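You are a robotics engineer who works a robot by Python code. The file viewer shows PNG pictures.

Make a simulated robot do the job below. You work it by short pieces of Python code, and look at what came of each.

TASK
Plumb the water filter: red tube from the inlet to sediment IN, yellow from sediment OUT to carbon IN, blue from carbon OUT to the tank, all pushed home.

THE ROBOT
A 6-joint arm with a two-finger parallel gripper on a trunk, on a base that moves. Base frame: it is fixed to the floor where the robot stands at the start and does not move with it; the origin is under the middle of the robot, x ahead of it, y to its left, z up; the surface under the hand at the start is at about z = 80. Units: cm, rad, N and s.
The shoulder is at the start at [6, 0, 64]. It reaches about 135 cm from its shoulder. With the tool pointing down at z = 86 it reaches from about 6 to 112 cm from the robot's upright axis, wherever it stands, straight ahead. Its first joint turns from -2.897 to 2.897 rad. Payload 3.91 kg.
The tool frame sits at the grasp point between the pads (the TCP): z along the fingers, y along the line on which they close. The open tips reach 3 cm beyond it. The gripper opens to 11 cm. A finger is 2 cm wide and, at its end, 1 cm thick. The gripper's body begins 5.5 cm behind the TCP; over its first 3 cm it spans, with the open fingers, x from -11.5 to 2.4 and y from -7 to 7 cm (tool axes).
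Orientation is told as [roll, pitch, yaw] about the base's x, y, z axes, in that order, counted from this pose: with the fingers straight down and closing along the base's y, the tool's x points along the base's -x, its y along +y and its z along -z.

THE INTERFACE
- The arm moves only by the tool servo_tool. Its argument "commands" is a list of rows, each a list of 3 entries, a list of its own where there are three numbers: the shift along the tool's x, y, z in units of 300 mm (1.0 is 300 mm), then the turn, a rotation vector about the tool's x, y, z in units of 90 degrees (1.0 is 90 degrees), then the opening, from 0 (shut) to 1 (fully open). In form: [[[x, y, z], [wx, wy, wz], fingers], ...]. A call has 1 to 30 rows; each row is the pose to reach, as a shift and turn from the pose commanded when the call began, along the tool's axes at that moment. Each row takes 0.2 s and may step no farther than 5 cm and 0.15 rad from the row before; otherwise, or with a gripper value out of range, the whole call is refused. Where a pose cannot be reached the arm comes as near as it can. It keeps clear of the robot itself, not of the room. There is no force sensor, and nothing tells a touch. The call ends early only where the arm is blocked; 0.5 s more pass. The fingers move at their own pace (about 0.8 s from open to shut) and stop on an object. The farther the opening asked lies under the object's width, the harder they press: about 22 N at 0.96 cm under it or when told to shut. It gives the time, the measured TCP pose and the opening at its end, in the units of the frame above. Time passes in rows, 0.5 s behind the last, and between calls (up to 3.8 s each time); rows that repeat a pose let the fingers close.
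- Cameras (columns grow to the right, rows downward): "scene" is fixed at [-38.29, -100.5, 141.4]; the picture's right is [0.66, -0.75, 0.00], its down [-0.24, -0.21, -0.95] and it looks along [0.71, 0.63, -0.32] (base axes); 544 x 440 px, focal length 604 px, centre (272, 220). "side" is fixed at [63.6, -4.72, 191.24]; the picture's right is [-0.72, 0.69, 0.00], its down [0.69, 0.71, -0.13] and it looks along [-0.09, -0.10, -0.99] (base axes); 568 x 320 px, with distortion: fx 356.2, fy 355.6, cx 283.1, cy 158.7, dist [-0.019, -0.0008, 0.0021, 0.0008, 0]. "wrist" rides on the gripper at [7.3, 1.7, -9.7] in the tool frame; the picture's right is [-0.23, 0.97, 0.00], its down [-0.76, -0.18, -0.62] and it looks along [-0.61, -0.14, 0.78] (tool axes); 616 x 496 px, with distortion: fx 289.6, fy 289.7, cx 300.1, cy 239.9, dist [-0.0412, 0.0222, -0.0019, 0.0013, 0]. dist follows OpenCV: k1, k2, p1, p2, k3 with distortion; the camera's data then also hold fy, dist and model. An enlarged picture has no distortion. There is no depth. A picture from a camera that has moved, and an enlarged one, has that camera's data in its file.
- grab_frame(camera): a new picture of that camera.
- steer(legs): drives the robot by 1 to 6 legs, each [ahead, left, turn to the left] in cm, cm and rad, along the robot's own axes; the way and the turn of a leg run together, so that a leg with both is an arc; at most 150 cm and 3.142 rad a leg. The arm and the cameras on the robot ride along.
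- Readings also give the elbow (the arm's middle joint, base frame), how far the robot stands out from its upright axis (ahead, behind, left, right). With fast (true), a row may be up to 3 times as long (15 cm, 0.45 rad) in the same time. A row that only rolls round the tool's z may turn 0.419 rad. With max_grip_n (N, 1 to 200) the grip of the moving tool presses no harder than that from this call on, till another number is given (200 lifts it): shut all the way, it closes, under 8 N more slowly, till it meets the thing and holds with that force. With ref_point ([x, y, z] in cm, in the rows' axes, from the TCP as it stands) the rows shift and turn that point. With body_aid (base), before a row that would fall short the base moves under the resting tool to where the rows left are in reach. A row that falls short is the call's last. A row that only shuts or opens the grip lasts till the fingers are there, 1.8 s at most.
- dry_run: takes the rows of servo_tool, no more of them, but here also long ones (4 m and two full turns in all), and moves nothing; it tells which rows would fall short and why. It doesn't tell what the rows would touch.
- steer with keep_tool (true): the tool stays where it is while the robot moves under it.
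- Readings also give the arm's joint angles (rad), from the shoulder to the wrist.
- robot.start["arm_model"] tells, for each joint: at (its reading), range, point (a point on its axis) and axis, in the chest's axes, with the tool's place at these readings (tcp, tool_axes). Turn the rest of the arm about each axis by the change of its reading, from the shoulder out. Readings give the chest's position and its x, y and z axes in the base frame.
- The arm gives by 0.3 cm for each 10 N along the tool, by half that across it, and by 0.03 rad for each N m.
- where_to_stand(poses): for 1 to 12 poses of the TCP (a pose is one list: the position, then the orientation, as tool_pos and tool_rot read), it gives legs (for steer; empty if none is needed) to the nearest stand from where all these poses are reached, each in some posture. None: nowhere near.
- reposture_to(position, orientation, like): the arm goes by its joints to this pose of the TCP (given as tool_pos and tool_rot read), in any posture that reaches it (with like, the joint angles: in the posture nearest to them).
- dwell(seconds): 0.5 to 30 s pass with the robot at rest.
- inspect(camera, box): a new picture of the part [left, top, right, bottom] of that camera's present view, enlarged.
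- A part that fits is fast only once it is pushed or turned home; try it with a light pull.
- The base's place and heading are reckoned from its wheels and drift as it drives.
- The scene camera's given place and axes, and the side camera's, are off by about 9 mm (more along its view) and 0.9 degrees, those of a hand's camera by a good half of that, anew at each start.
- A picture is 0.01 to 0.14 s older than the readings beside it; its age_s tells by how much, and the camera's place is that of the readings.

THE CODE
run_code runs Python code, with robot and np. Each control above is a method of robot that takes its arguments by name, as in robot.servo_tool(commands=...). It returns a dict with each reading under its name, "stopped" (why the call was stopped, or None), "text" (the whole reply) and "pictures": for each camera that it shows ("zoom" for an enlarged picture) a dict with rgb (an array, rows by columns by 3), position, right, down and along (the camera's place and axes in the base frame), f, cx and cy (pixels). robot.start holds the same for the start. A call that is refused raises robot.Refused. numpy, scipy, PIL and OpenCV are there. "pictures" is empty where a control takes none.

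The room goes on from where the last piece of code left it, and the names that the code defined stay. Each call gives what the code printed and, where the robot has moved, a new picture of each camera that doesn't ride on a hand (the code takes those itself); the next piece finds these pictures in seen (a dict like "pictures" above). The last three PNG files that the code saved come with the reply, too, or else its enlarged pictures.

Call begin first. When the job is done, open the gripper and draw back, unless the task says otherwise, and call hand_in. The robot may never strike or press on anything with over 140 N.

Request:
begin()

```text
The code runs in /workdir/runs/start0.
t: 0.0
tool_pos: [56.19, 18.48, 128.16]
tool_rot: [-0.001, 0.002, 0.001]
width: 11.02
joint angles: [-0.354, -0.002, 0.0, 1.173, 0.0, 1.969, 0.354]
elbow: [10.33, 1.71, 123.35]
robot x, y, heading: [-0.02, -0.17, -0.002]
stands out: [68.0, 30.5, 30.5, 30.5]
chest position: [6.12, 0.06, 64.01]
chest axes: [[1.0, 0.0, -0.0027], [0.0, 1.0, -0.0006], [0.0027, 0.0006, 1.0]]
at 0 s; pictures: scene, side
```

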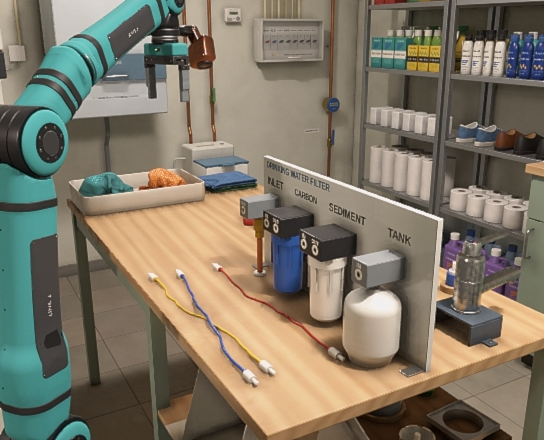

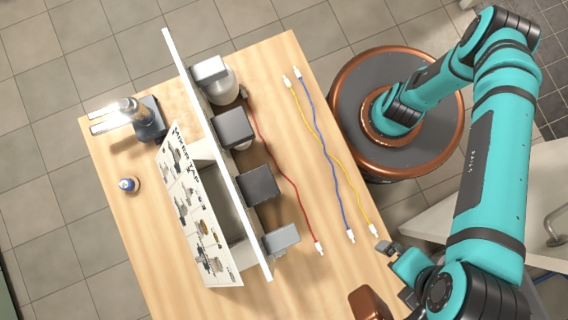

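```python
print(robot.start.keys())
print(robot.start['arm_model'])
for k,v in robot.start['pictures'].items():
    print(k,{a:b for a,b in v.items() if a!='rgb'})
from PIL import Image
def save(p,name):
    Image.fromarray(np.asarray(p['rgb']).astype(np.uint8)).save(name)
r=robot.inspect(camera='scene',box=[220,150,440,330]); save(r['pictures']['zoom'],'a.png'); print(r['text'])
r=robot.inspect(camera='side',box=[170,30,400,280]); save(r['pictures']['zoom'],'b.png'); print(r['text'])
r=robot.grab_frame(camera='wrist'); save(r['pictures']['wrist'],'c.png'); print(r['text']); print({a:b for a,b in r['pictures']['wrist'].items() if a!='rgb'})
```

```text
dict_keys(['stopped', 'text', 't', 'tool_pos', 'tool_rot', 'width', 'joint angles', 'elbow', 'robot x, y, heading', 'stands out', 'chest position', 'chest axes', 'pictures', 'arm_model'])
{'at': [-0.35517, -0.00175, 0.0, 1.17321, -0.0007, 1.96856, 0.355], 'range': [[-2.86234, 2.86234], [-1.46608, 2.05949], [0.0, 0.0], [0.03491, 2.56563], [-2.86234, 2.86234], [-2.00713, 2.00713], [-3.00197, 3.00197]], 'point': [[-0.13, -0.03, -14.93], [-0.17, -0.04, 0.07], [-0.25, -0.06, 17.85], [3.91, 1.49, 59.37], [17.32, 6.47, 70.48], [49.42, 18.38, 85.04], [49.45, 18.39, 78.04]], 'axis': [[0.0027, 0.0006, -1.0], [-0.3477, 0.9376, -0.0003], [0.0, 0.0, 0.0], [-0.3477, 0.9376, -0.0003], [0.8628, 0.3201, 0.3913], [-0.3475, 0.9377, -0.001], [0.0045, 0.0006, -1.0]], 'slides': [False, False, False, False, False, False, False], 'tcp': [49.51, 18.39, 64.54], 'tool_axes': [[-1.0, 0.0001, -0.0045], [0.0001, 1.0, 0.0006], [0.0045, 0.0006, -1.0]]}
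scene {'position': array([ -38.29, -100.5 ,  141.4 ]), 'right': array([ 0.6632, -0.7485,  0.    ]), 'down': array([-0.2385, -0.2113, -0.9479]), 'along': array([ 0.7094,  0.6286, -0.3186]), 'f': 604.4, 'cx': 272.0, 'cy': 220.0, 'age_s': 0.101}
wrist {'position': array([ 48.88,  20.37, 137.71]), 'right': array([ 0.2287,  0.9735, -0.0015]), 'down': array([ 0.7617, -0.1779,  0.6231]), 'along': array([ 0.6064, -0.1436, -0.7821]), 'f': 289.6, 'cx': 300.1, 'cy': 239.9, 'fy': 289.7, 'dist': array([-0.0412,  0.0222, -0.0019,  0.0013,  0.    ]), 'model': 'radial', 'age_s': 0.037}
side {'position': array([ 63.6 ,  -4.72, 191.24]), 'right': array([-0.7193,  0.6947,  0.    ]), 'down': array([ 0.6884,  0.7129, -0.1336]), 'along': array([-0.0928, -0.0961, -0.991 ]), 'f': 356.2, 'cx': 283.1, 'cy': 158.7, 'fy': 355.6, 'dist': array([-0.019 , -0.0008,  0.0021,  0.0008,  0.    ]), 'model': 'radial', 'age_s': 0.123}
2.44 times; it has an f, cx and cy of its own
1.27 times; it has an f, cx and cy of its own
taken
{'position': array([ 48.88,  20.37, 137.71]), 'right': array([ 0.2287,  0.9735, -0.0015]), 'down': array([ 0.7617, -0.1779,  0.6231]), 'along': array([ 0.6064, -0.1436, -0.7821]), 'f': 289.6, 'cx': 300.1, 'cy': 239.9, 'fy': 289.7, 'dist': array([-0.0412,  0.0222, -0.0019,  0.0013,  0.    ]), 'model': 'radial', 'age_s': 0.037}
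at 0 s; pictures: a.png, b.png, c.png
```

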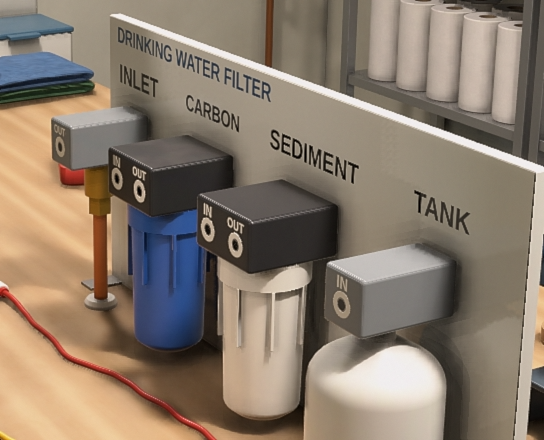

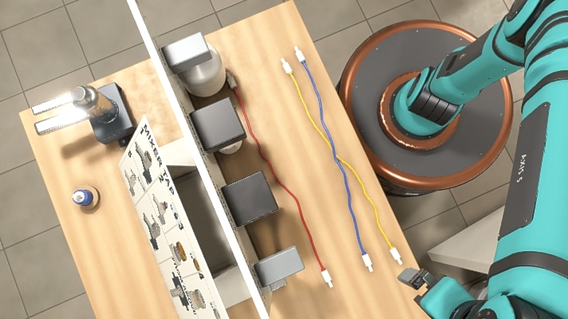

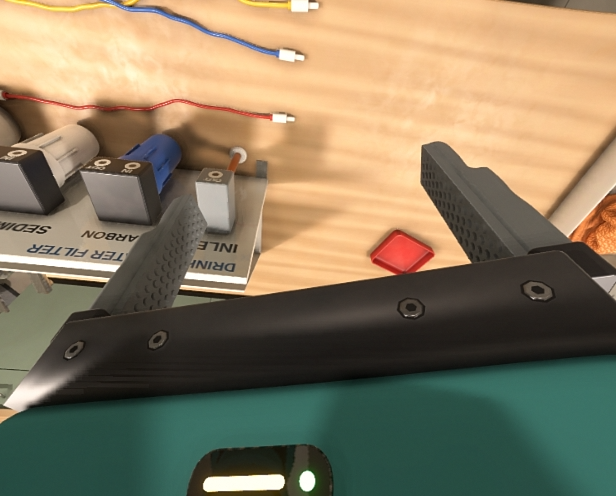

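```python
import cv2, json
from scipy.spatial.transform import Rotation as Rot
np.set_printoptions(precision=2,suppress=True,linewidth=160)
def cam_K(p):
    return np.array([[p['f'],0,p['cx']],[0,p.get('fy',p['f']),p['cy']],[0,0,1.]])
def cam_R(p): return np.array([p['right'],p['down'],p['along']],float)
def ray(p,uv):
    d=np.array(p.get('dist',np.zeros(5)),float)
    n=cv2.undistortPoints(np.array([[uv]],float),cam_K(p),d)[0,0]
    v=cam_R(p).T@np.array([n[0],n[1],1.]); return np.array(p['position'],float),v/np.linalg.norm(v)
def proj(p,X):
    X=np.atleast_2d(np.array(X,float)); c=(X-p['position'])@cam_R(p).T
    d=np.array(p.get('dist',np.zeros(5)),float)
    return cv2.projectPoints(c,np.zeros(3),np.zeros(3),cam_K(p),d)[0][:,0].squeeze()
def onz(p,uv,z):
    o,v=ray(p,uv); return o+v*(z-o[2])/v[2]
def tri(obs):
    A=np.zeros((3,3));b=np.zeros(3);rs=[]
    for p,uv in obs:
        o,v=ray(p,uv);M=np.eye(3)-np.outer(v,v);A+=M;b+=M@o;rs.append((o,M))
    X=np.linalg.solve(A,b); return X,[round(float(np.linalg.norm(M@(X-o))),2) for o,M in rs]
S=robot.start['pictures']
for n,a,b,c in [('red L',(321,249),(217,266),(284,118)),('blue L',(351,236),(180,273),(290,56)),('yel L',(374,230),(153,277),(303,6))]:
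    print(n,tri([(S['side'],a),(S['scene'],b),(S['wrist'],c)]),onz(S['side'],a,81),onz(S['scene'],b,81),onz(S['wrist'],c,81))
for n,a,b in [('red R',(243,93),(336,354)),('blue R',(298,73),(251,378)),('yel R',(287,82),(267,368))]:
    print(n,tri([(S['side'],a),(S['scene'],b)]),onz(S['side'],a,81),onz(S['scene'],b,81))
z1=robot.inspect(camera='scene',box=[230,180,340,270])['pictures']['zoom']; save(z1,'a.png')
z2=robot.inspect(camera='scene',box=[220,310,380,400])['pictures']['zoom']; save(z2,'b.png')
z3=robot.inspect(camera='wrist',box=[0,0,330,260])['pictures']['zoom']; save(z3,'c.png')
print(z1['rgb'].shape,z2['rgb'].shape,z3['rgb'].shape)
```

```text
red L (array([64.93, 12.68, 76.83]), [0.79, 1.24, 0.56]) [64.18 12.35 81.  ] [59.23  4.71 81.  ] [63.61 13.69 81.  ]
blue L (array([55.05, 16.49, 76.92]), [0.51, 1.24, 0.76]) [54.92 15.95 81.  ] [50.05  8.36 81.  ] [54.16 17.28 81.  ]
yel L (array([48.7 , 20.2 , 76.91]), [0.69, 1.48, 0.86]) [48.6  19.56 81.  ] [44.07 11.43 81.  ] [48.24 20.85 81.  ]
red R (array([ 47.6, -40.7,  78.7]), [0.34, 0.34]) [ 47.73 -39.69  81.  ] [ 44.73 -43.1   81.  ]
blue R (array([ 30.24, -33.45,  78.67]), [0.88, 0.88]) [ 30.34 -32.23  81.  ] [ 28.25 -36.58  81.  ]
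yel R (array([ 34.83, -33.59,  78.64]), [0.64, 0.64]) [ 35.01 -32.52  81.  ] [ 32.51 -36.55  81.  ]
(440, 544, 3) (440, 544, 3) (500, 616, 3)
at 0 s; pictures: a.png, b.png, c.png
```

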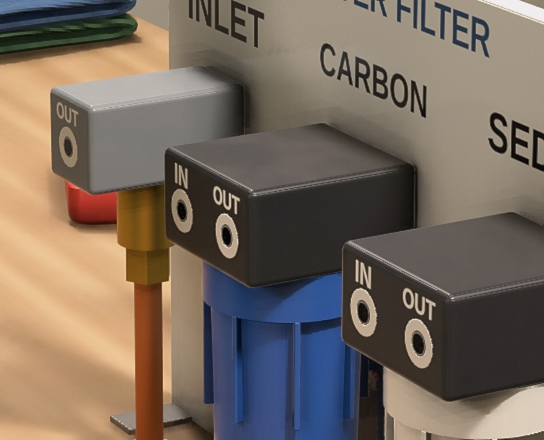

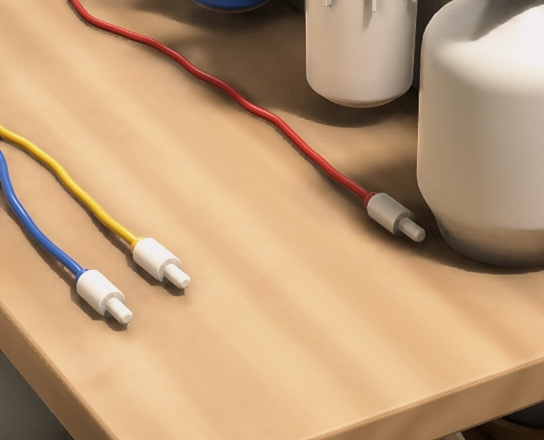

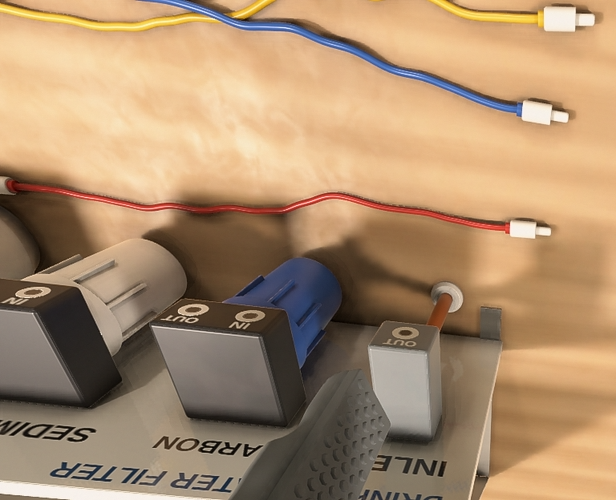

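```python
ports0={}
for n,a,b in [('inlet',(68,146),(405,334)),('cIN',(182,210),(250,315)),('cOUT',(227,236),(191,310)),('sIN',(363,312),(32,292))]:
    X,e=tri([(z1,a),(z3,b)]); ports0[n]=X; print(n,X,e)
print('board top L',tri([(S['side'],(270,281)),(S['scene'],(264,156))]))
print('board top R',tri([(S['side'],(165,29)),(S['scene'],(441,220))]))
for uv in [(292,30),(78,118),(420,290)]: print(onz(S['side'],uv,77))
R0=np.diag([-1.,1,-1])
def RPY(r): return Rot.from_euler('xyz',r).as_matrix()@R0
def toRPY(R): return Rot.from_matrix(R@R0).as_euler('xyz')
def ori(yaw,tilt=0,roll=0):
    # degrees; tilt>0: fingers lean toward heading 'yaw'
    return (Rot.from_euler('z',yaw,degrees=True)*Rot.from_euler('y',-tilt,degrees=True)*Rot.from_euler('x',roll,degrees=True)).as_matrix()@R0
st={'r':robot.start,'p':np.array(robot.start['tool_pos'],float),'R':RPY(robot.start['tool_rot']),'g':1.0}
def meas(): return np.array(st['r']['tool_pos'],float),RPY(st['r']['tool_rot'])
def mkrows(way,step=4.0,astep=0.12,g=None):
    p0,Rr=st['p'],st['R']; rows=[];pp,RR=p0,Rr
    g=st['g'] if g is None else g
    poses=[]
    for p,R in way:
        p=np.array(p,float)
        rv=Rot.from_matrix(RR.T@R).as_rotvec()
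        n=max(1,int(np.ceil(max(np.linalg.norm(p-pp)/step,np.linalg.norm(rv)/astep))))
        for i in range(1,n+1):
            poses.append((pp+(p-pp)*i/n,RR@Rot.from_rotvec(rv*i/n).as_matrix()))
        pp,RR=p,R
    return poses
def rel(poses,g):
    return [[list(map(float,st['R'].T@(p-st['p'])/30)),list(map(float,Rot.from_matrix(st['R'].T@R).as_rotvec()/(np.pi/2))),float(g)] for p,R in poses]
def report():
    pm,Rm=meas(); r=st['r']
    print('t',r['t'],'pos',pm,'err',pm-st['p'],'rerr(deg)',np.degrees(Rot.from_matrix(Rm@st['R'].T).as_rotvec()),'w',r['width'],'q',r['joint angles'],'stopped',r['stopped'])
def go(way,step=4.0,astep=0.12,g=None,quiet=False,**kw):
    if isinstance(way,tuple): way=[way]
    if g is not None: st['g']=g
    poses=mkrows(way,step,astep)
    while poses:
        ch,poses=poses[:30],poses[30:]
        r=robot.servo_tool(commands=rel(ch,st['g']),**kw); st['r']=r
        st['p'],st['R']=ch[-1]
        if r['stopped']:
            print('STOPPED',r['text']); st['p'],st['R']=meas(); report(); raise RuntimeError('stopped')
    if not quiet: report()
    return r
def dry(way,step=4.0,astep=0.12):
    if isinstance(way,tuple): way=[way]
    poses=mkrows(way,step,astep)
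    if len(poses)>30: poses=[poses[int(i)] for i in np.linspace(0,len(poses)-1,30)]
    r=robot.dry_run(commands=rel(poses,st['g'])); print(r['text']); return r
def grip(w,n=1,**kw):
    st['g']=w/11.0
    r=robot.servo_tool(commands=[[[0,0,0],[0,0,0],st['g']]]*n,**kw); st['r']=r; report(); return r
shots=[]
def shot(name=None,box=None):
    r=robot.grab_frame(camera='wrist') if box is None else robot.inspect(camera='wrist',box=box)
    p=dict(r['pictures']['wrist' if box is None else 'zoom']); p['tp'],p['tR']=meas(); shots.append(p)
    if name: save(p,name)
    print('shot',len(shots)-1); return p
print(dry((np.array([50,-5,120.]),ori(-18,20))))
```

```text
inlet [66.17  2.06 94.85] [0.23, 0.23]
cIN [ 61.46 -10.05  95.21] [0.33, 0.33]
cOUT [ 59.81 -14.46  95.38] [0.26, 0.26]
sIN [ 55.45 -26.03  95.68] [0.34, 0.34]
board top L (array([ 77.64,   5.26, 106.51]), [0.15, 0.15])
board top R (array([ 54.38, -56.89, 108.3 ]), [0.19, 0.19])
[ 19.83 -45.69  77.  ]
[ 92.3  -72.93  77.  ]
[50.93 43.08 77.  ]
every row is in reach
{'stopped': None, 'text': 'every row is in reach', 'every row is in reach': '', 'pictures': {}}
at 0 s; pictures: scene, side
```

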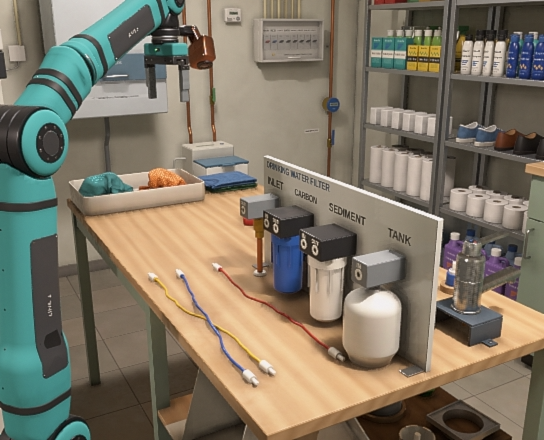

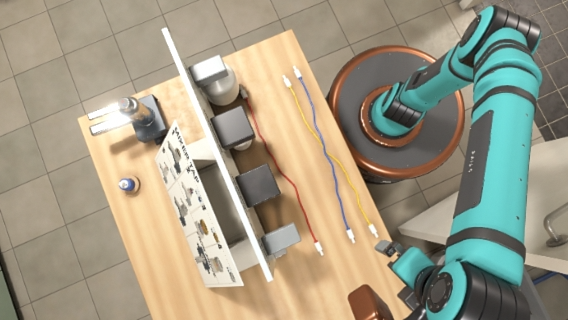

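```python
go([(np.array([50,5,120.]),ori(-20.5,15)),(np.array([50,2,104.]),ori(-20.5,20))])
p=shot('a.png')
go((np.array([44,-14,104.]),ori(-20.5,20)))
p=shot('b.png')
go((np.array([38,-30,104.]),ori(-20.5,20)))
p=shot('c.png')
```

```text
t 3.2 pos [ 49.9    2.11 104.  ] err [-0.1   0.11  0.  ] rerr(deg) [ 0.07  0.04 -0.05] w 11.02 q [-0.122, -0.374, 0.0, 1.984, -0.166, 1.223, 0.511] stopped None
shot 0
t 4.8 pos [ 43.8  -13.89 103.95] err [-0.2   0.11 -0.05] rerr(deg) [ 0.25 -0.09  0.09] w 11.02 q [0.36, -0.449, 0.0, 2.033, 0.007, 1.211, -0.003] stopped None
shot 1
t 6.3 pos [ 37.75 -29.86 104.  ] err [-0.25  0.14  0.  ] rerr(deg) [ 0.25 -0.09  0.09] w 11.02 q [0.833, -0.379, 0.0, 1.986, 0.173, 1.229, -0.508] stopped None
shot 2
at 6 s; pictures: scene, side, a.png, b.png, c.png
```

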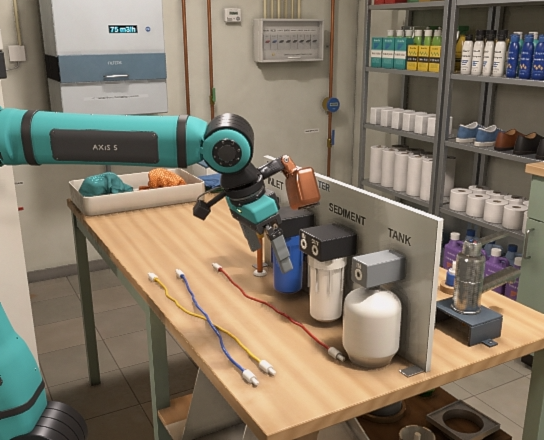

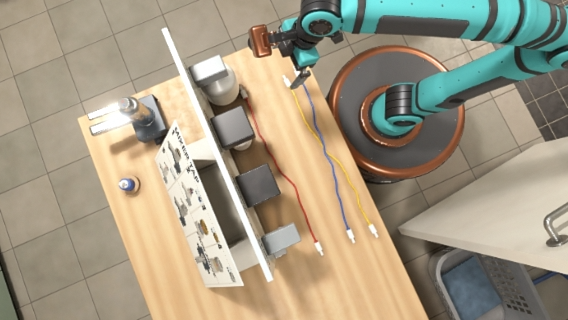

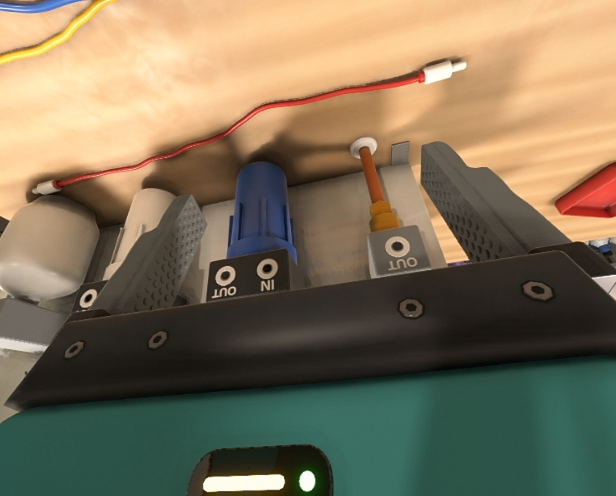

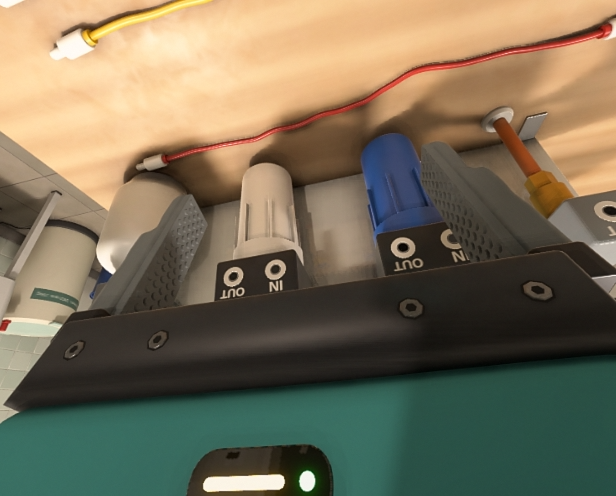

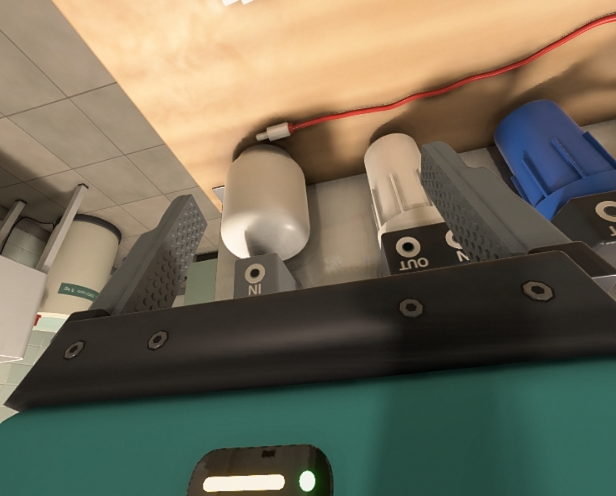

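```python
P={}
P['inlet'],e=tri([(shots[0],(398,246)),(shots[1],(609,211))]);print(P['inlet'],e)
P['cIN'],e=tri([(shots[0],(267,268)),(shots[1],(455,239))]);print(P['cIN'],e)
P['cOUT'],e=tri([(shots[0],(225,276)),(shots[1],(403,247)),(shots[2],(609,211))]);print(P['cOUT'],e)
P['sIN'],e=tri([(shots[0],(88,297)),(shots[1],(276,269)),(shots[2],(459,239))]);print(P['sIN'],e)
P['sOUT'],e=tri([(shots[1],(233,276)),(shots[2],(408,247))]);print(P['sOUT'],e)
P['tank']=onz(shots[2],(255,273),P['sOUT'][2]);print(P['tank'])
HD=-20.5
def nv(h): return np.array([np.cos(np.radians(h)),np.sin(np.radians(h)),0])
Z=np.array([0,0,1.])
go((0.5*(P['sIN']+P['sOUT'])-nv(HD)*9+Z*4,ori(HD,20)))
p=shot('a.png')
uv=proj(p,0.5*(P['sIN']+P['sOUT']));print(uv)
p=shot('b.png',box=[int(uv[0]-70),int(uv[1]-56),int(uv[0]+70),int(uv[1]+56)])
print({a:b for a,b in p.items() if a!='rgb'})
```

```text
[65.14  3.54 98.06] [0.08, 0.08]
[60.93 -8.03 97.98] [0.13, 0.13]
[ 59.65 -12.34  97.89] [0.11, 0.06, 0.17]
[ 53.05 -23.24  99.08] [0.62, 0.94, 0.63]
[ 53.75 -27.89  97.96] [0.16, 0.16]
[ 48.79 -41.74  97.96]
t 7.4 pos [ 44.75 -22.09 102.41] err [-0.22  0.32 -0.11] rerr(deg) [ 0.06  0.16 -0.01] w 11.02 q [0.55, -0.372, 0.0, 2.009, 0.07, 1.164, -0.208] stopped None
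shot 3
[320.09 255.7 ]
shot 4
{'position': array([ 35.83, -17.02, 109.08]), 'right': array([0.54, 0.84, 0.08]), 'down': array([ 0.41, -0.34,  0.85]), 'along': array([ 0.73, -0.43, -0.53]), 'f': 1266.8, 'cx': 220.4, 'cy': 183.1, 'age_s': 0.035, 'tp': array([ 44.75, -22.09, 102.41]), 'tR': array([[-0.88,  0.35,  0.32],
       [ 0.33,  0.94, -0.12],
       [-0.34,  0.  , -0.94]])}
at 7 s; pictures: scene, side, a.png, b.png
```

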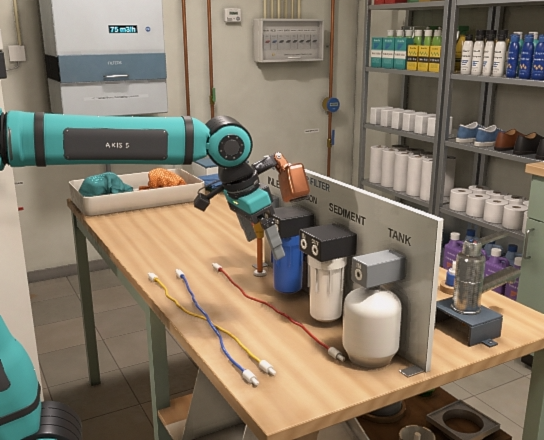

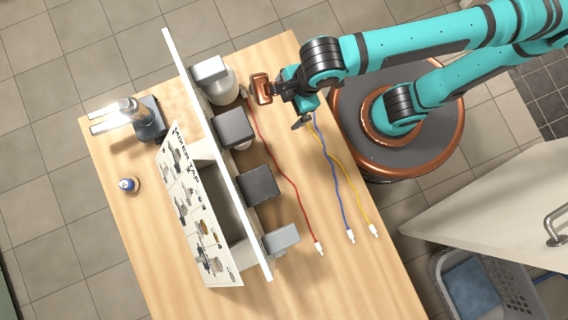

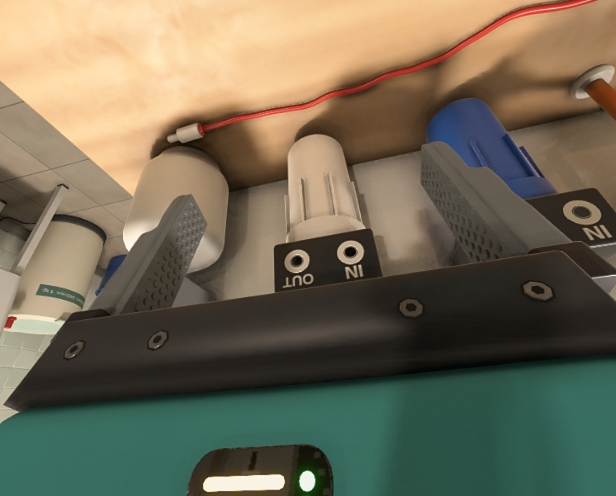

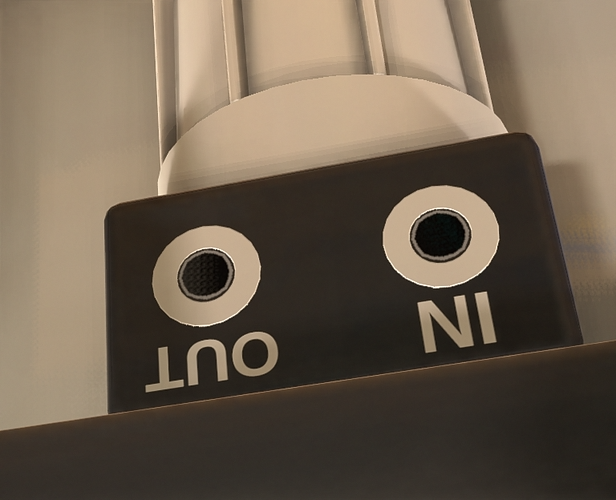

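```python
P['sIN'],e=tri([(shots[1],(276,269)),(shots[3],(350,252))]);print(P['sIN'],e)
from scipy import ndimage as ndi
def find_ring(p,X,dbg=False):
    uv=proj(p,X); dist=np.linalg.norm(X-p['position']); rp=1.1*p['f']/dist
    g=cv2.cvtColor(np.asarray(p['rgb']).astype(np.uint8),cv2.COLOR_RGB2GRAY).astype(np.float32)
    g=cv2.GaussianBlur(g,(0,0),0.8)
    best=None
    H,W=g.shape
    x0,x1,y0,y1=[int(v) for v in (max(0,uv[0]-2*rp),min(W,uv[0]+2*rp),max(0,uv[1]-2*rp),min(H,uv[1]+2*rp))]
    sub=g[y0:y1,x0:x1]
    if sub.size<100: return None
    for th in np.linspace(np.percentile(sub,5),np.percentile(sub,99),14)[2:-1]:
        cs,h=cv2.findContours((g>th).astype(np.uint8),cv2.RETR_CCOMP,cv2.CHAIN_APPROX_NONE)
        for i,c in enumerate(cs):
            if h[0][i][3]!=-1 or h[0][i][2]==-1 or len(c)<30: continue
            (cx,cy),(a,b),an=cv2.fitEllipse(c)
            if not(0.7*rp<max(a,b)/2<1.5*rp) or np.hypot(cx-uv[0],cy-uv[1])>1.6*rp: continue
            t=np.radians(an);q=(c[:,0]-[cx,cy])@np.array([[np.cos(t),-np.sin(t)],[np.sin(t),np.cos(t)]])
            res=np.std(np.hypot(q[:,0]/(a/2),q[:,1]/(b/2)))
            if best is None or res<best[0]: best=(res,cx,cy,a,b)
    if best is None or best[0]>0.025: return None
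    return best
OBS=[]
def vis(uv):
    if not(25<uv[0]<591 and 25<uv[1]<300): return False
    if uv[1]>315-(uv[0]-70)*65/490-12: return False
    return True
def look_ports(names=None):
    f=robot.grab_frame(camera='wrist')['pictures']['wrist']
    for n in (names or P):
        c=cam_R(f)@(P[n]-f['position'])
        if c[2]<3: continue
        uv=proj(f,P[n])
        if not vis(uv): continue
        l=int(np.clip(uv[0]-55,0,616-110));t=int(np.clip(uv[1]-44,0,496-88))
        r=robot.inspect(camera='wrist',box=[l,t,l+110,t+88]);p=dict(r['pictures']['zoom']);p['tp'],p['tR']=meas()
        p['cp'],p['cR']=st['p'].copy(),st['R'].copy()
        b=find_ring(p,P[n])
        if b is not None:
            OBS.append((n,p,(b[1],b[2]),b)); print(' ',n,np.array(b), 'pred',proj(p,P[n]))
        else: print(' ',n,'none')
look_ports()
def view(X,h,t,d,up,roll=0):
    go((X-nv(h)*d+Z*up,ori(h,t,roll)),quiet=True); robot.dwell(seconds=0.5); look_ports()
M=0.5*(P['sIN']+P['sOUT'])
view(P['tank'],HD-10,20,10,3)
view(P['tank'],HD-35,30,10,1)
view(M,HD-30,10,11,6)
view(M,HD+25,30,10,1)
```

```text
[ 55.66 -23.95  97.71] [0.09, 0.09]
  cIN [  0.01 426.6  266.27  61.33 102.75] pred [429.35 251.48]
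  cOUT none
  sIN [  0.   314.57 260.95 128.15 147.44] pred [310.93 254.79]
  sOUT [  0.   313.15 255.16 124.65 142.98] pred [312.48 251.4 ]
  tank none
  sOUT none
  sOUT [  0.01 446.48 255.31 121.99 185.82] pred [391.37 254.38]
  cOUT [  0.01 338.64 271.5   70.88 119.26] pred [310.5  254.76]
  sIN [  0.01 323.32 261.53 104.84 146.39] pred [309.49 249.4 ]
  tank [  0.01 286.45 243.58  80.02 108.96] pred [308.28 252.89]
at 16 s; pictures: scene, side, 038_zoom.png, 039_zoom.png, 043_zoom.png
```

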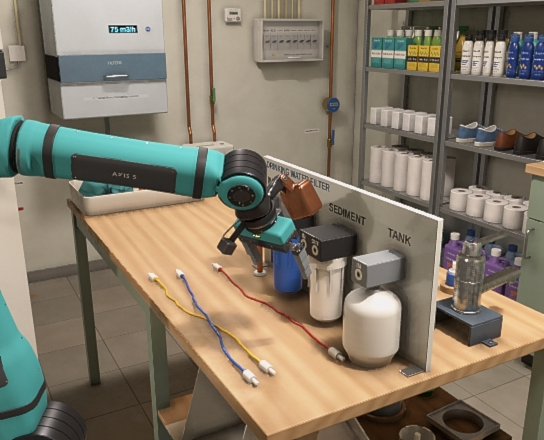

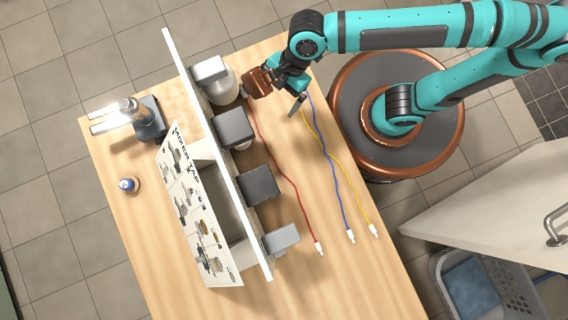

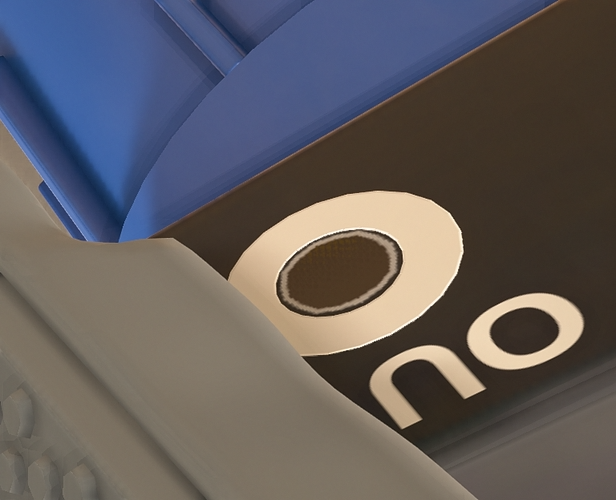

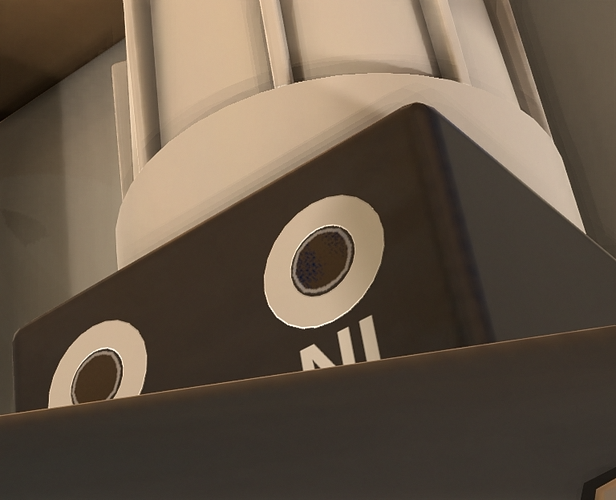

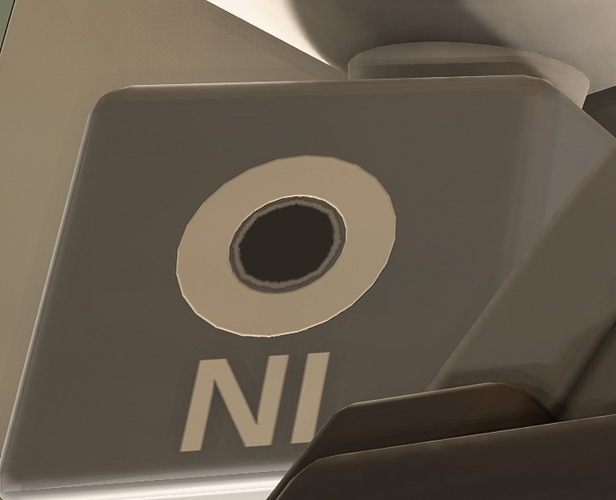

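```python
def circle3(X,r,h=None,n=48):
    h=HD if h is None else h
    t=np.linspace(0,2*np.pi,n,endpoint=False); L=nv(h+90)
    return X+r*(np.outer(np.cos(t),L)+np.outer(np.sin(t),Z))
def find_ring(p,X):
    e=cv2.fitEllipse(proj(p,circle3(X,1.1)).astype(np.float32)); uv=np.array(e[0]); A=np.sqrt(e[1][0]*e[1][1]); rp=max(e[1])/2
    g=cv2.cvtColor(np.asarray(p['rgb']).astype(np.uint8),cv2.COLOR_RGB2GRAY).astype(np.float32)
    g=cv2.GaussianBlur(g,(0,0),0.8); best=None
    for th in np.arange(40,250,8):
        cs,h=cv2.findContours((g>th).astype(np.uint8),cv2.RETR_CCOMP,cv2.CHAIN_APPROX_NONE)
        for i,c in enumerate(cs):
            if h[0][i][3]!=-1 or h[0][i][2]==-1 or len(c)<60: continue
            (cx,cy),(a,b),an=cv2.fitEllipse(c)
            if not(0.8*A<np.sqrt(a*b)<1.25*A) or np.hypot(cx-uv[0],cy-uv[1])>1.5*rp: continue
            t=np.radians(an);q=(c[:,0]-[cx,cy])@np.array([[np.cos(t),-np.sin(t)],[np.sin(t),np.cos(t)]])
            res=np.std(np.hypot(q[:,0]/(a/2),q[:,1]/(b/2)))
            if best is None or res<best[0]: best=(res,cx,cy,a,b,an)
    if best is None or best[0]>0.015: return None
    return best
old=OBS;OBS=[]
for n,p,uv,b in old:
    b=find_ring(p,P[n]); print(n,b)
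    if b is not None: OBS.append((n,p,(b[1],b[2]),b))
def view(X,h,t,d,up,roll=0):
    go((X-nv(h)*d+Z*up,ori(h,t,roll)),quiet=True); st['r']=robot.dwell(seconds=0.5); print('view');look_ports()
view(P['tank'],HD,20,9,5)
view(P['tank'],HD-25,20,9,6)
view(P['tank'],HD+20,10,9,8)
view(M,HD-30,20,9,6)
view(M,HD,5,11,12)
view(M,HD+25,20,9,5)
MC=0.5*(P['cIN']+P['cOUT'])
view(MC,HD,20,8,4)
view(MC,HD-30,20,9,6)
view(MC,HD+25,15,10,8)
view(MC,HD,30,16,8)
view(P['inlet'],HD,20,8,4)
view(P['inlet'],HD-30,20,9,6)
view(P['inlet'],HD+20,10,10,9)
save(OBS[-1][1],'a.png')
```

```text
cIN (np.float64(0.0042607419854862605), 427.54925537109375, 268.1205749511719, 130.10105895996094, 214.88772583007812, 103.5350112915039)
sIN (np.float64(0.004610086617486271), 314.5260009765625, 260.72296142578125, 130.5525360107422, 149.63723754882812, 82.04331970214844)
sOUT (np.float64(0.004802764196808071), 313.15643310546875, 255.25363159179688, 123.79014587402344, 142.34414672851562, 60.23794174194336)
sOUT None
cOUT None
sIN (np.float64(0.005184767857269768), 323.3623352050781, 261.4521484375, 105.84000396728516, 147.24041748046875, 35.2835693359375)
tank (np.float64(0.0038216423916845933), 285.5269775390625, 245.92132568359375, 169.8651885986328, 228.77789306640625, 65.28266906738281)
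view
  sIN none
  sOUT none
  tank [  0.   310.83 260.5  128.88 150.57  71.  ] pred [307.93 251.4 ]
view
  sOUT [  0.   346.22 278.65 168.89 289.59  72.48] pred [312.58 252.1 ]
  tank [  0.   325.16 265.41 105.84 145.75  35.52] pred [309.62 253.78]
view
  sOUT none
  tank [  0.01 294.89 259.79 102.15 139.96 102.17] pred [312.32 252.85]
view
  cOUT [  0.   345.73 257.27 176.6  306.86  66.56] pred [312.49 252.5 ]
  sIN [  0.   320.2  254.24 113.67 159.26  34.8 ] pred [307.5  251.07]
  sOUT [  0.01 338.08 250.03  93.49 142.28  25.7 ] pred [312.67 249.9 ]
view
  cIN [  0.01 318.94 274.58  80.41 167.41  95.36] pred [314.31 253.18]
  cOUT none
  sIN [  0.01 314.62 257.11  84.63 125.31  79.62] pred [309.9  251.66]
  sOUT [  0.01 311.02 265.48  80.33 119.25  71.45] pred [309.03 251.08]
  tank none
view
  sIN [  0.   313.74 245.74 118.31 149.82 120.71] pred [310.84 251.39]
  sOUT [  0.   295.45 247.37 130.42 155.82 107.49] pred [314.14 252.97]
  tank [  0.   277.7  239.92 136.9  212.52  73.92] pred [310.32 253.33]
view
  inlet none
  cIN [  0.   284.52 261.29 140.8  163.74  80.18] pred [310.68 253.93]
  cOUT [  0.   286.63 251.33 134.13 157.49  59.42] pred [308.46 251.37]
  sIN none
  sOUT none
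view
  inlet [  0.   340.5  272.23 172.75 299.79  66.61] pred [313.24 250.61]
  cIN [  0.   327.79 264.89 111.97 156.88  34.61] pred [307.38 251.68]
  cOUT [  0.01 326.93 257.87  91.55 139.68  25.78] pred [313.35 252.21]
view
  inlet none
  cIN [  0.01 288.9  245.92  99.51 135.57 114.71] pred [310.22 250.  ]
  cOUT [  0.01 295.85 239.92 106.13 138.92 105.08] pred [312.07 250.37]
  sIN [  0.   290.35 241.04 110.23 167.56  80.49] pred [312.23 253.46]
  sOUT [  0.   300.81 249.51 110.55 187.83  77.56] pred [311.86 254.52]
view
  inlet none
  cIN [  0.01 297.51 246.4  104.12 116.23  76.53] pred [307.97 255.8 ]
  cOUT [  0.01 306.03 240.84 101.39 112.92  60.54] pred [312.79 254.18]
  sIN none
  sOUT none
  tank [  0.01 317.72 227.94  64.71 100.89  35.56] pred [294.49 255.2 ]
view
  inlet [  0.   286.5  248.39 138.59 161.73  68.82] pred [308.74 250.35]
  cIN none
  cOUT none
view
  inlet [  0.01 320.11 262.05  97.65 143.83  29.24] pred [307.63 253.8 ]
  cIN [  0.01 331.03 253.67  56.09 111.8   19.06] pred [312.28 252.31]
view
  inlet [  0.01 281.92 246.23  96.32 133.03 101.8 ] pred [308.5 253.4]
  cIN none
  cOUT [  0.01 283.35 235.56  93.59 159.21  74.69] pred [313.1  251.67]
at 45 s; pictures: scene, side, a.png
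```

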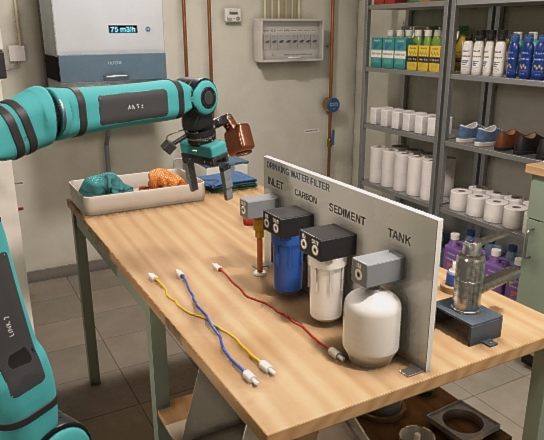

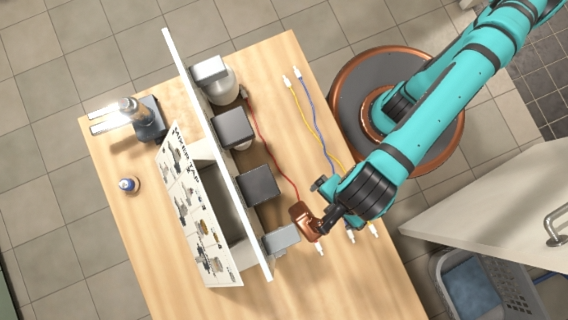

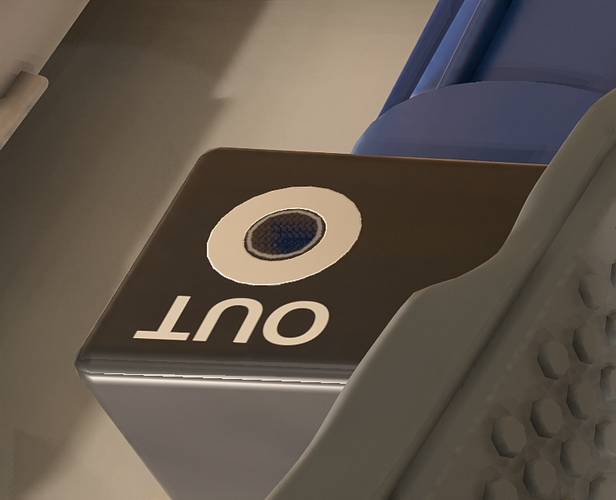

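```python
from scipy.optimize import least_squares
names=list(P)
CAL=np.zeros(6)
def corr(p,cal=None):
    cal=CAL if cal is None else cal
    q=dict(p); Rc=cam_R(p)
    q['position']=np.array(p['position'])+Rc.T@cal[:3]
    Rn=(Rc.T@Rot.from_rotvec(cal[3:]).as_matrix()).T
    q['right'],q['down'],q['along']=Rn; return q
def resid(x,full=False):
    cal=x[:6];Ps=x[6:24].reshape(6,3);rad=x[24];out=[]
    for n,p,uv,b in OBS:
        q=corr(p,cal);X=Ps[names.index(n)]
        pts=proj(q,circle3(X,rad,n=24)); d=np.linalg.norm(X-q['position'])/q['f']
        t=np.radians(b[5]);qq=(pts-[b[1],b[2]])@np.array([[np.cos(t),-np.sin(t)],[np.sin(t),np.cos(t)]])
        c=(pts.max(0)+pts.min(0))/2
        pts=proj(q,circle3(X,rad,n=96));c=(pts.max(0)+pts.min(0))/2
        sz=np.mean(np.hypot(qq[:,0]/(b[3]/2),qq[:,1]/(b[4]/2)))-1
        out.append([(c[0]-uv[0])*d,(c[1]-uv[1])*d,sz*3])
    out=np.array(out)
    if full: return out
    return np.r_[out.ravel()/0.04,cal[:3]/0.5,cal[3:]/0.01]
x0=np.r_[np.zeros(6),np.array([P[n] for n in names]).ravel(),1.1]
sol=least_squares(resid,x0,loss='soft_l1',diff_step=None,x_scale=np.r_[[1]*3,[.02]*3,[1]*19])
x=sol.x;print('cal',x[:3],np.degrees(x[3:6]),'rad',x[24])
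o=resid(x,True);print('rms',o.std(0),resid(x0,True).std(0))
cov=np.linalg.inv(sol.jac.T@sol.jac);print('sd',np.sqrt(np.diag(cov)))
for n,v in zip(names,x[6:24].reshape(6,3)): print(n,v)
Q=x[6:24].reshape(6,3)
for (n,p,uv,b),r in zip(OBS,o): print(n,r)
a=np.polyfit(Q[:,1],Q[:,0],1);print(np.degrees(np.arctan(a[0])),Q[:,0]-np.polyval(a,Q[:,1]))
```

```text
cal [-0.03 -0.41  0.76] [-0.81 -0.85 -0.44] rad 1.0423730682199486
rms [0.07 0.05 0.03] [0.28 0.22 0.12]
sd [0.07 0.16 0.08 0.   0.   0.   0.07 0.06 0.16 0.04 0.05 0.14 0.07 0.05 0.14 0.05 0.05 0.15 0.06 0.05 0.15 0.06 0.06 0.16 0.  ]
inlet [65.35  2.75 97.47]
cIN [61.19 -8.89 97.44]
cOUT [ 59.58 -12.95  97.51]
sIN [ 55.61 -24.37  97.44]
sOUT [ 54.2  -28.6   97.39]
tank [ 49.16 -42.47  97.46]
cIN [-0.    0.02 -0.03]
sIN [ 0.01 -0.04 -0.02]
sOUT [-0.03 -0.03 -0.02]
sIN [ 0.    0.02 -0.05]
tank [-0.23 -0.1   0.05]
tank [-0.12 -0.02 -0.01]
sOUT [ 0.02 -0.01 -0.01]
tank [ 0.05 -0.04  0.03]
tank [ 0.01 -0.    0.01]
cOUT [0.01 0.07 0.02]
sIN [ 0.02  0.04 -0.02]
sOUT [ 0.05  0.03 -0.06]
cIN [ 0.01 -0.01 -0.02]
sIN [ 0.08 -0.09 -0.04]
sOUT [ 0.06 -0.05 -0.01]
sIN [-0.02  0.03  0.01]
sOUT [-0.1   0.04 -0.02]
tank [0.06 0.11 0.02]
cIN [0.04 0.02 0.01]
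cOUT [ 0.04 -0.    0.01]
inlet [-0.1   0.01  0.02]
cIN [-0.13 -0.   -0.02]
cOUT [-0.17 -0.04  0.03]
cIN [-0.09  0.   -0.02]
cOUT [-0.03 -0.04  0.02]
sIN [-0.03 -0.03  0.02]
sOUT [-0.02 -0.   -0.02]
cIN [ 0.02  0.04 -0.01]
cOUT [ 0.01  0.04 -0.01]
tank [0.   0.11 0.03]
inlet [0.03 0.03 0.  ]
inlet [-0.01 -0.07  0.05]
cIN [-0.   -0.13  0.05]
inlet [0.08 0.04 0.01]
cOUT [ 0.04  0.   -0.01]
19.645838973642487 [ 0.04  0.04 -0.12 -0.02  0.08 -0.01]
at 45 s; pictures: none, as the robot has not moved
```

```python
CAL=x[:6].copy(); HD=-19.65
for n,v in zip(names,Q): P[n]=v.copy()
_shot=shot
def shot(name=None,box=None):
    r=robot.grab_frame(camera='wrist') if box is None else robot.inspect(camera='wrist',box=[int(b) for b in box])
    p=corr(r['pictures']['wrist' if box is None else 'zoom']); p['tp'],p['tR']=meas(); shots.append(p)
    if name: save(p,name)
    print('shot',len(shots)-1); return p
def zoomat(X,name=None,w=110):
    f=corr(robot.grab_frame(camera='wrist')['pictures']['wrist']); uv=proj(f,X); h=int(w*0.8)
    l=int(np.clip(uv[0]-w/2,0,616-w));t=int(np.clip(uv[1]-h/2,0,496-h))
    return shot(name,[l,t,l+w,t+h])
rL=np.array([64.,13.,80.5])
go((np.array([55,14,102.]),ori(0,0)))
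shot('a.png'); zoomat(rL,'b.png',90)
go((np.array([62,14,100.]),ori(65,10)))
zoomat(rL,'c.png',90)
```

```text
t 46.6 pos [ 54.7   14.05 102.11] err [-0.3   0.05  0.11] rerr(deg) [-0.06 -0.06 -0.23] w 11.02 q [-0.281, -0.154, 0.0, 1.817, -0.002, 1.477, 0.284] stopped None
shot 5
shot 6
t 49.1 pos [ 61.92  14.06 100.18] err [-0.08  0.06  0.18] rerr(deg) [ 0.18 -0.21  0.13] w 11.02 q [-0.195, -0.075, 0.0, 1.784, 0.147, 1.323, -0.969] stopped None
shot 7
at 49 s; pictures: scene, side, a.png, b.png, c.png
```

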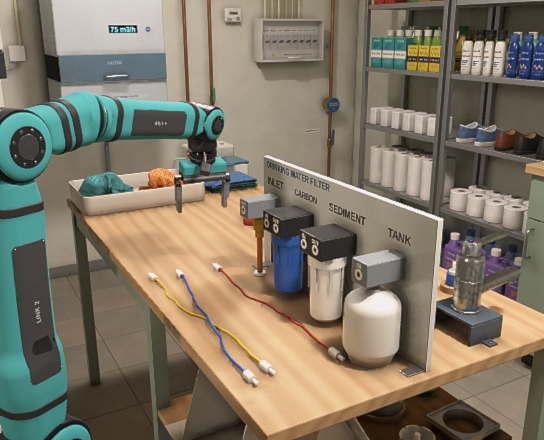

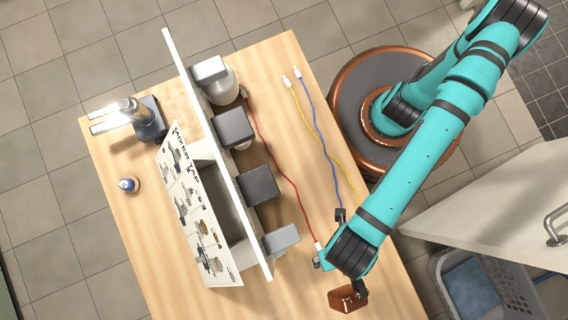

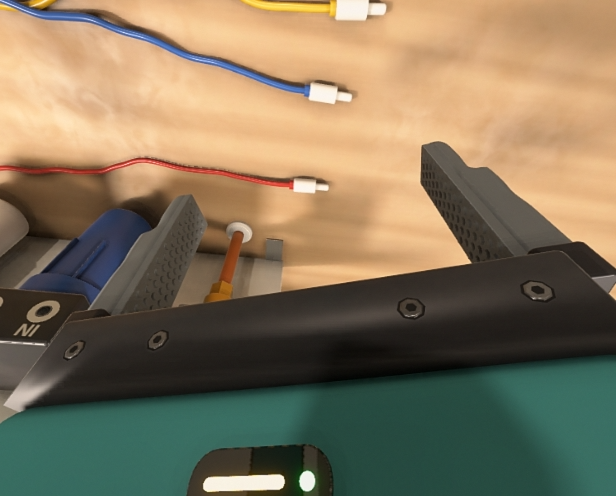

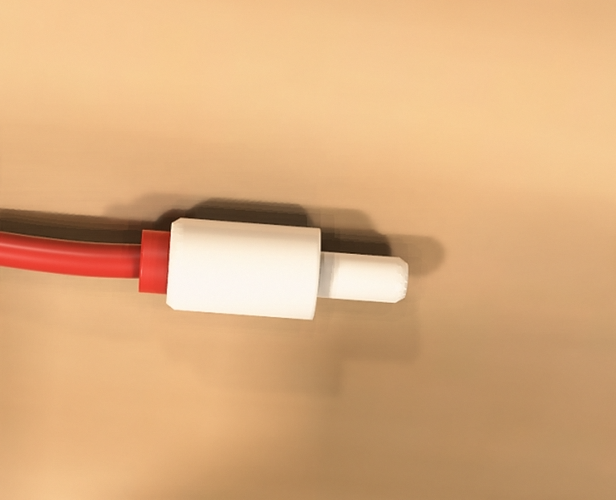

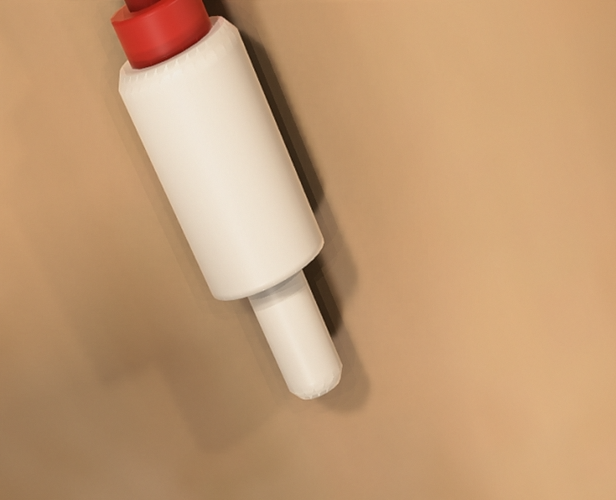

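```python
DIM=dict(rc=0.9,lc=3.0,rs=0.47,ls=1.8)
def basis(a):
    a=a/np.linalg.norm(a); u=np.cross(Z,a); 
    if np.linalg.norm(u)<1e-3: u=np.array([1.,0,0])
    u/=np.linalg.norm(u); return a,u,np.cross(a,u)
def ringpts(C,a,r,n=40):
    a,u,v=basis(a);t=np.linspace(0,2*np.pi,n,endpoint=False);return C+r*(np.outer(np.cos(t),u)+np.outer(np.sin(t),v))
def plug_hulls(p,C,a,D=None):
    # C = collar centre, a = unit axis toward the stem
    D=D or DIM;h=D['lc']/2;ch=0.1
    col=np.vstack([ringpts(C+a*s,a,r) for s,r in [(-h,D['rc']-ch),(-h+ch,D['rc']),(h-0.04,D['rc']),(h,D['rc']-0.04)]])
    stem=np.vstack([ringpts(C+a*s,a,r) for s,r in [(h,D['rs']),(h+D['ls']-0.12,D['rs']),(h+D['ls'],D['rs']-0.12)]])
    from scipy.spatial import ConvexHull
    out=[]
    for X in (col,stem):
        uv=proj(p,X);out.append(uv[ConvexHull(uv).vertices])
    return out
def sdist(poly,pts):
    A=poly;B=np.roll(poly,-1,0);E=B-A
    W=pts[:,None]-A[None];t=np.clip((W*E).sum(-1)/np.maximum((E*E).sum(-1),1e-9),0,1)
    d=np.linalg.norm(W-t[...,None]*E,axis=-1).min(1)
    cr=E[None,:,0]*W[...,1]-E[None,:,1]*W[...,0]
    return np.where((cr>=0).all(1)|(cr<=0).all(1),-d,d)
def axis(h,e): return np.array([np.cos(h)*np.cos(e),np.sin(h)*np.cos(e),np.sin(e)])
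def white_contour(p,seed,smax=0.30,vmin=110):
    im=cv2.GaussianBlur(np.asarray(p['rgb']).astype(np.uint8),(0,0),1.0);hsv=cv2.cvtColor(im,cv2.COLOR_RGB2HSV)
    m=((hsv[...,1]<smax*255)&(hsv[...,2]>vmin)).astype(np.uint8)
    m=cv2.morphologyEx(m,cv2.MORPH_OPEN,np.ones((5,5),np.uint8))
    cs,_=cv2.findContours(m,cv2.RETR_EXTERNAL,cv2.CHAIN_APPROX_NONE)
    cs=[c for c in cs if len(c)>60]
    c=max(cs,key=lambda c:cv2.pointPolygonTest(c,(float(seed[0]),float(seed[1])),True))
    c=c[:,0].astype(float);return c[::max(1,len(c)//150)]
def draw(p,C,a,name=None,pts=None,D=None,extra=None):
    im=np.asarray(p['rgb']).astype(np.uint8).copy()
    for h in plug_hulls(p,C,a,D): cv2.polylines(im,[np.round(h*16).astype(np.int32)],True,(0,255,0),1,cv2.LINE_AA,4)
    if pts is not None:
        for q in pts: cv2.circle(im,(int(q[0]),int(q[1])),1,(255,0,255),-1)
    for X in (extra or []): cv2.polylines(im,[np.round(proj(p,X)*16).astype(np.int32)],True,(0,255,255),1,cv2.LINE_AA,4)
    if name: Image.fromarray(im).save(name)
    return im
def plug_res(p,pts,C,a,D=None):
    hs=plug_hulls(p,C,a,D);return np.minimum(sdist(hs[0],pts),sdist(hs[1],pts))
obs=[(shots[6],white_contour(shots[6],(240,270))),(shots[7],white_contour(shots[7],(220,160)))]
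C0,_=tri([(shots[6],(243,268)),(shots[7],(222,160))]);print(C0,_)
def f(x):
    D=dict(rc=x[5],lc=x[6],rs=x[7],ls=x[8])
    return np.concatenate([plug_res(p,pts,x[:3],axis(x[3],x[4]),D) for p,pts in obs])
s=least_squares(f,np.r_[C0,np.radians(75),0,.9,3,.47,1.8],loss='cauchy',f_scale=2)
x=s.x;print(x[:3],np.degrees(x[3:5]),x[5:],np.median(abs(s.fun)))
D=dict(rc=x[5],lc=x[6],rs=x[7],ls=x[8])
for (p,pts),nm in zip(obs,['a.png','b.png']): draw(p,x[:3],axis(x[3],x[4]),nm,pts,D)
```

```text
[64.38 11.67 79.66] [0.01, 0.01]
[64.4  11.65 79.79] [72.25 -1.11] [0.75 2.61 0.36 1.61] 0.9920455655132839
at 49 s; pictures: a.png, b.png
```

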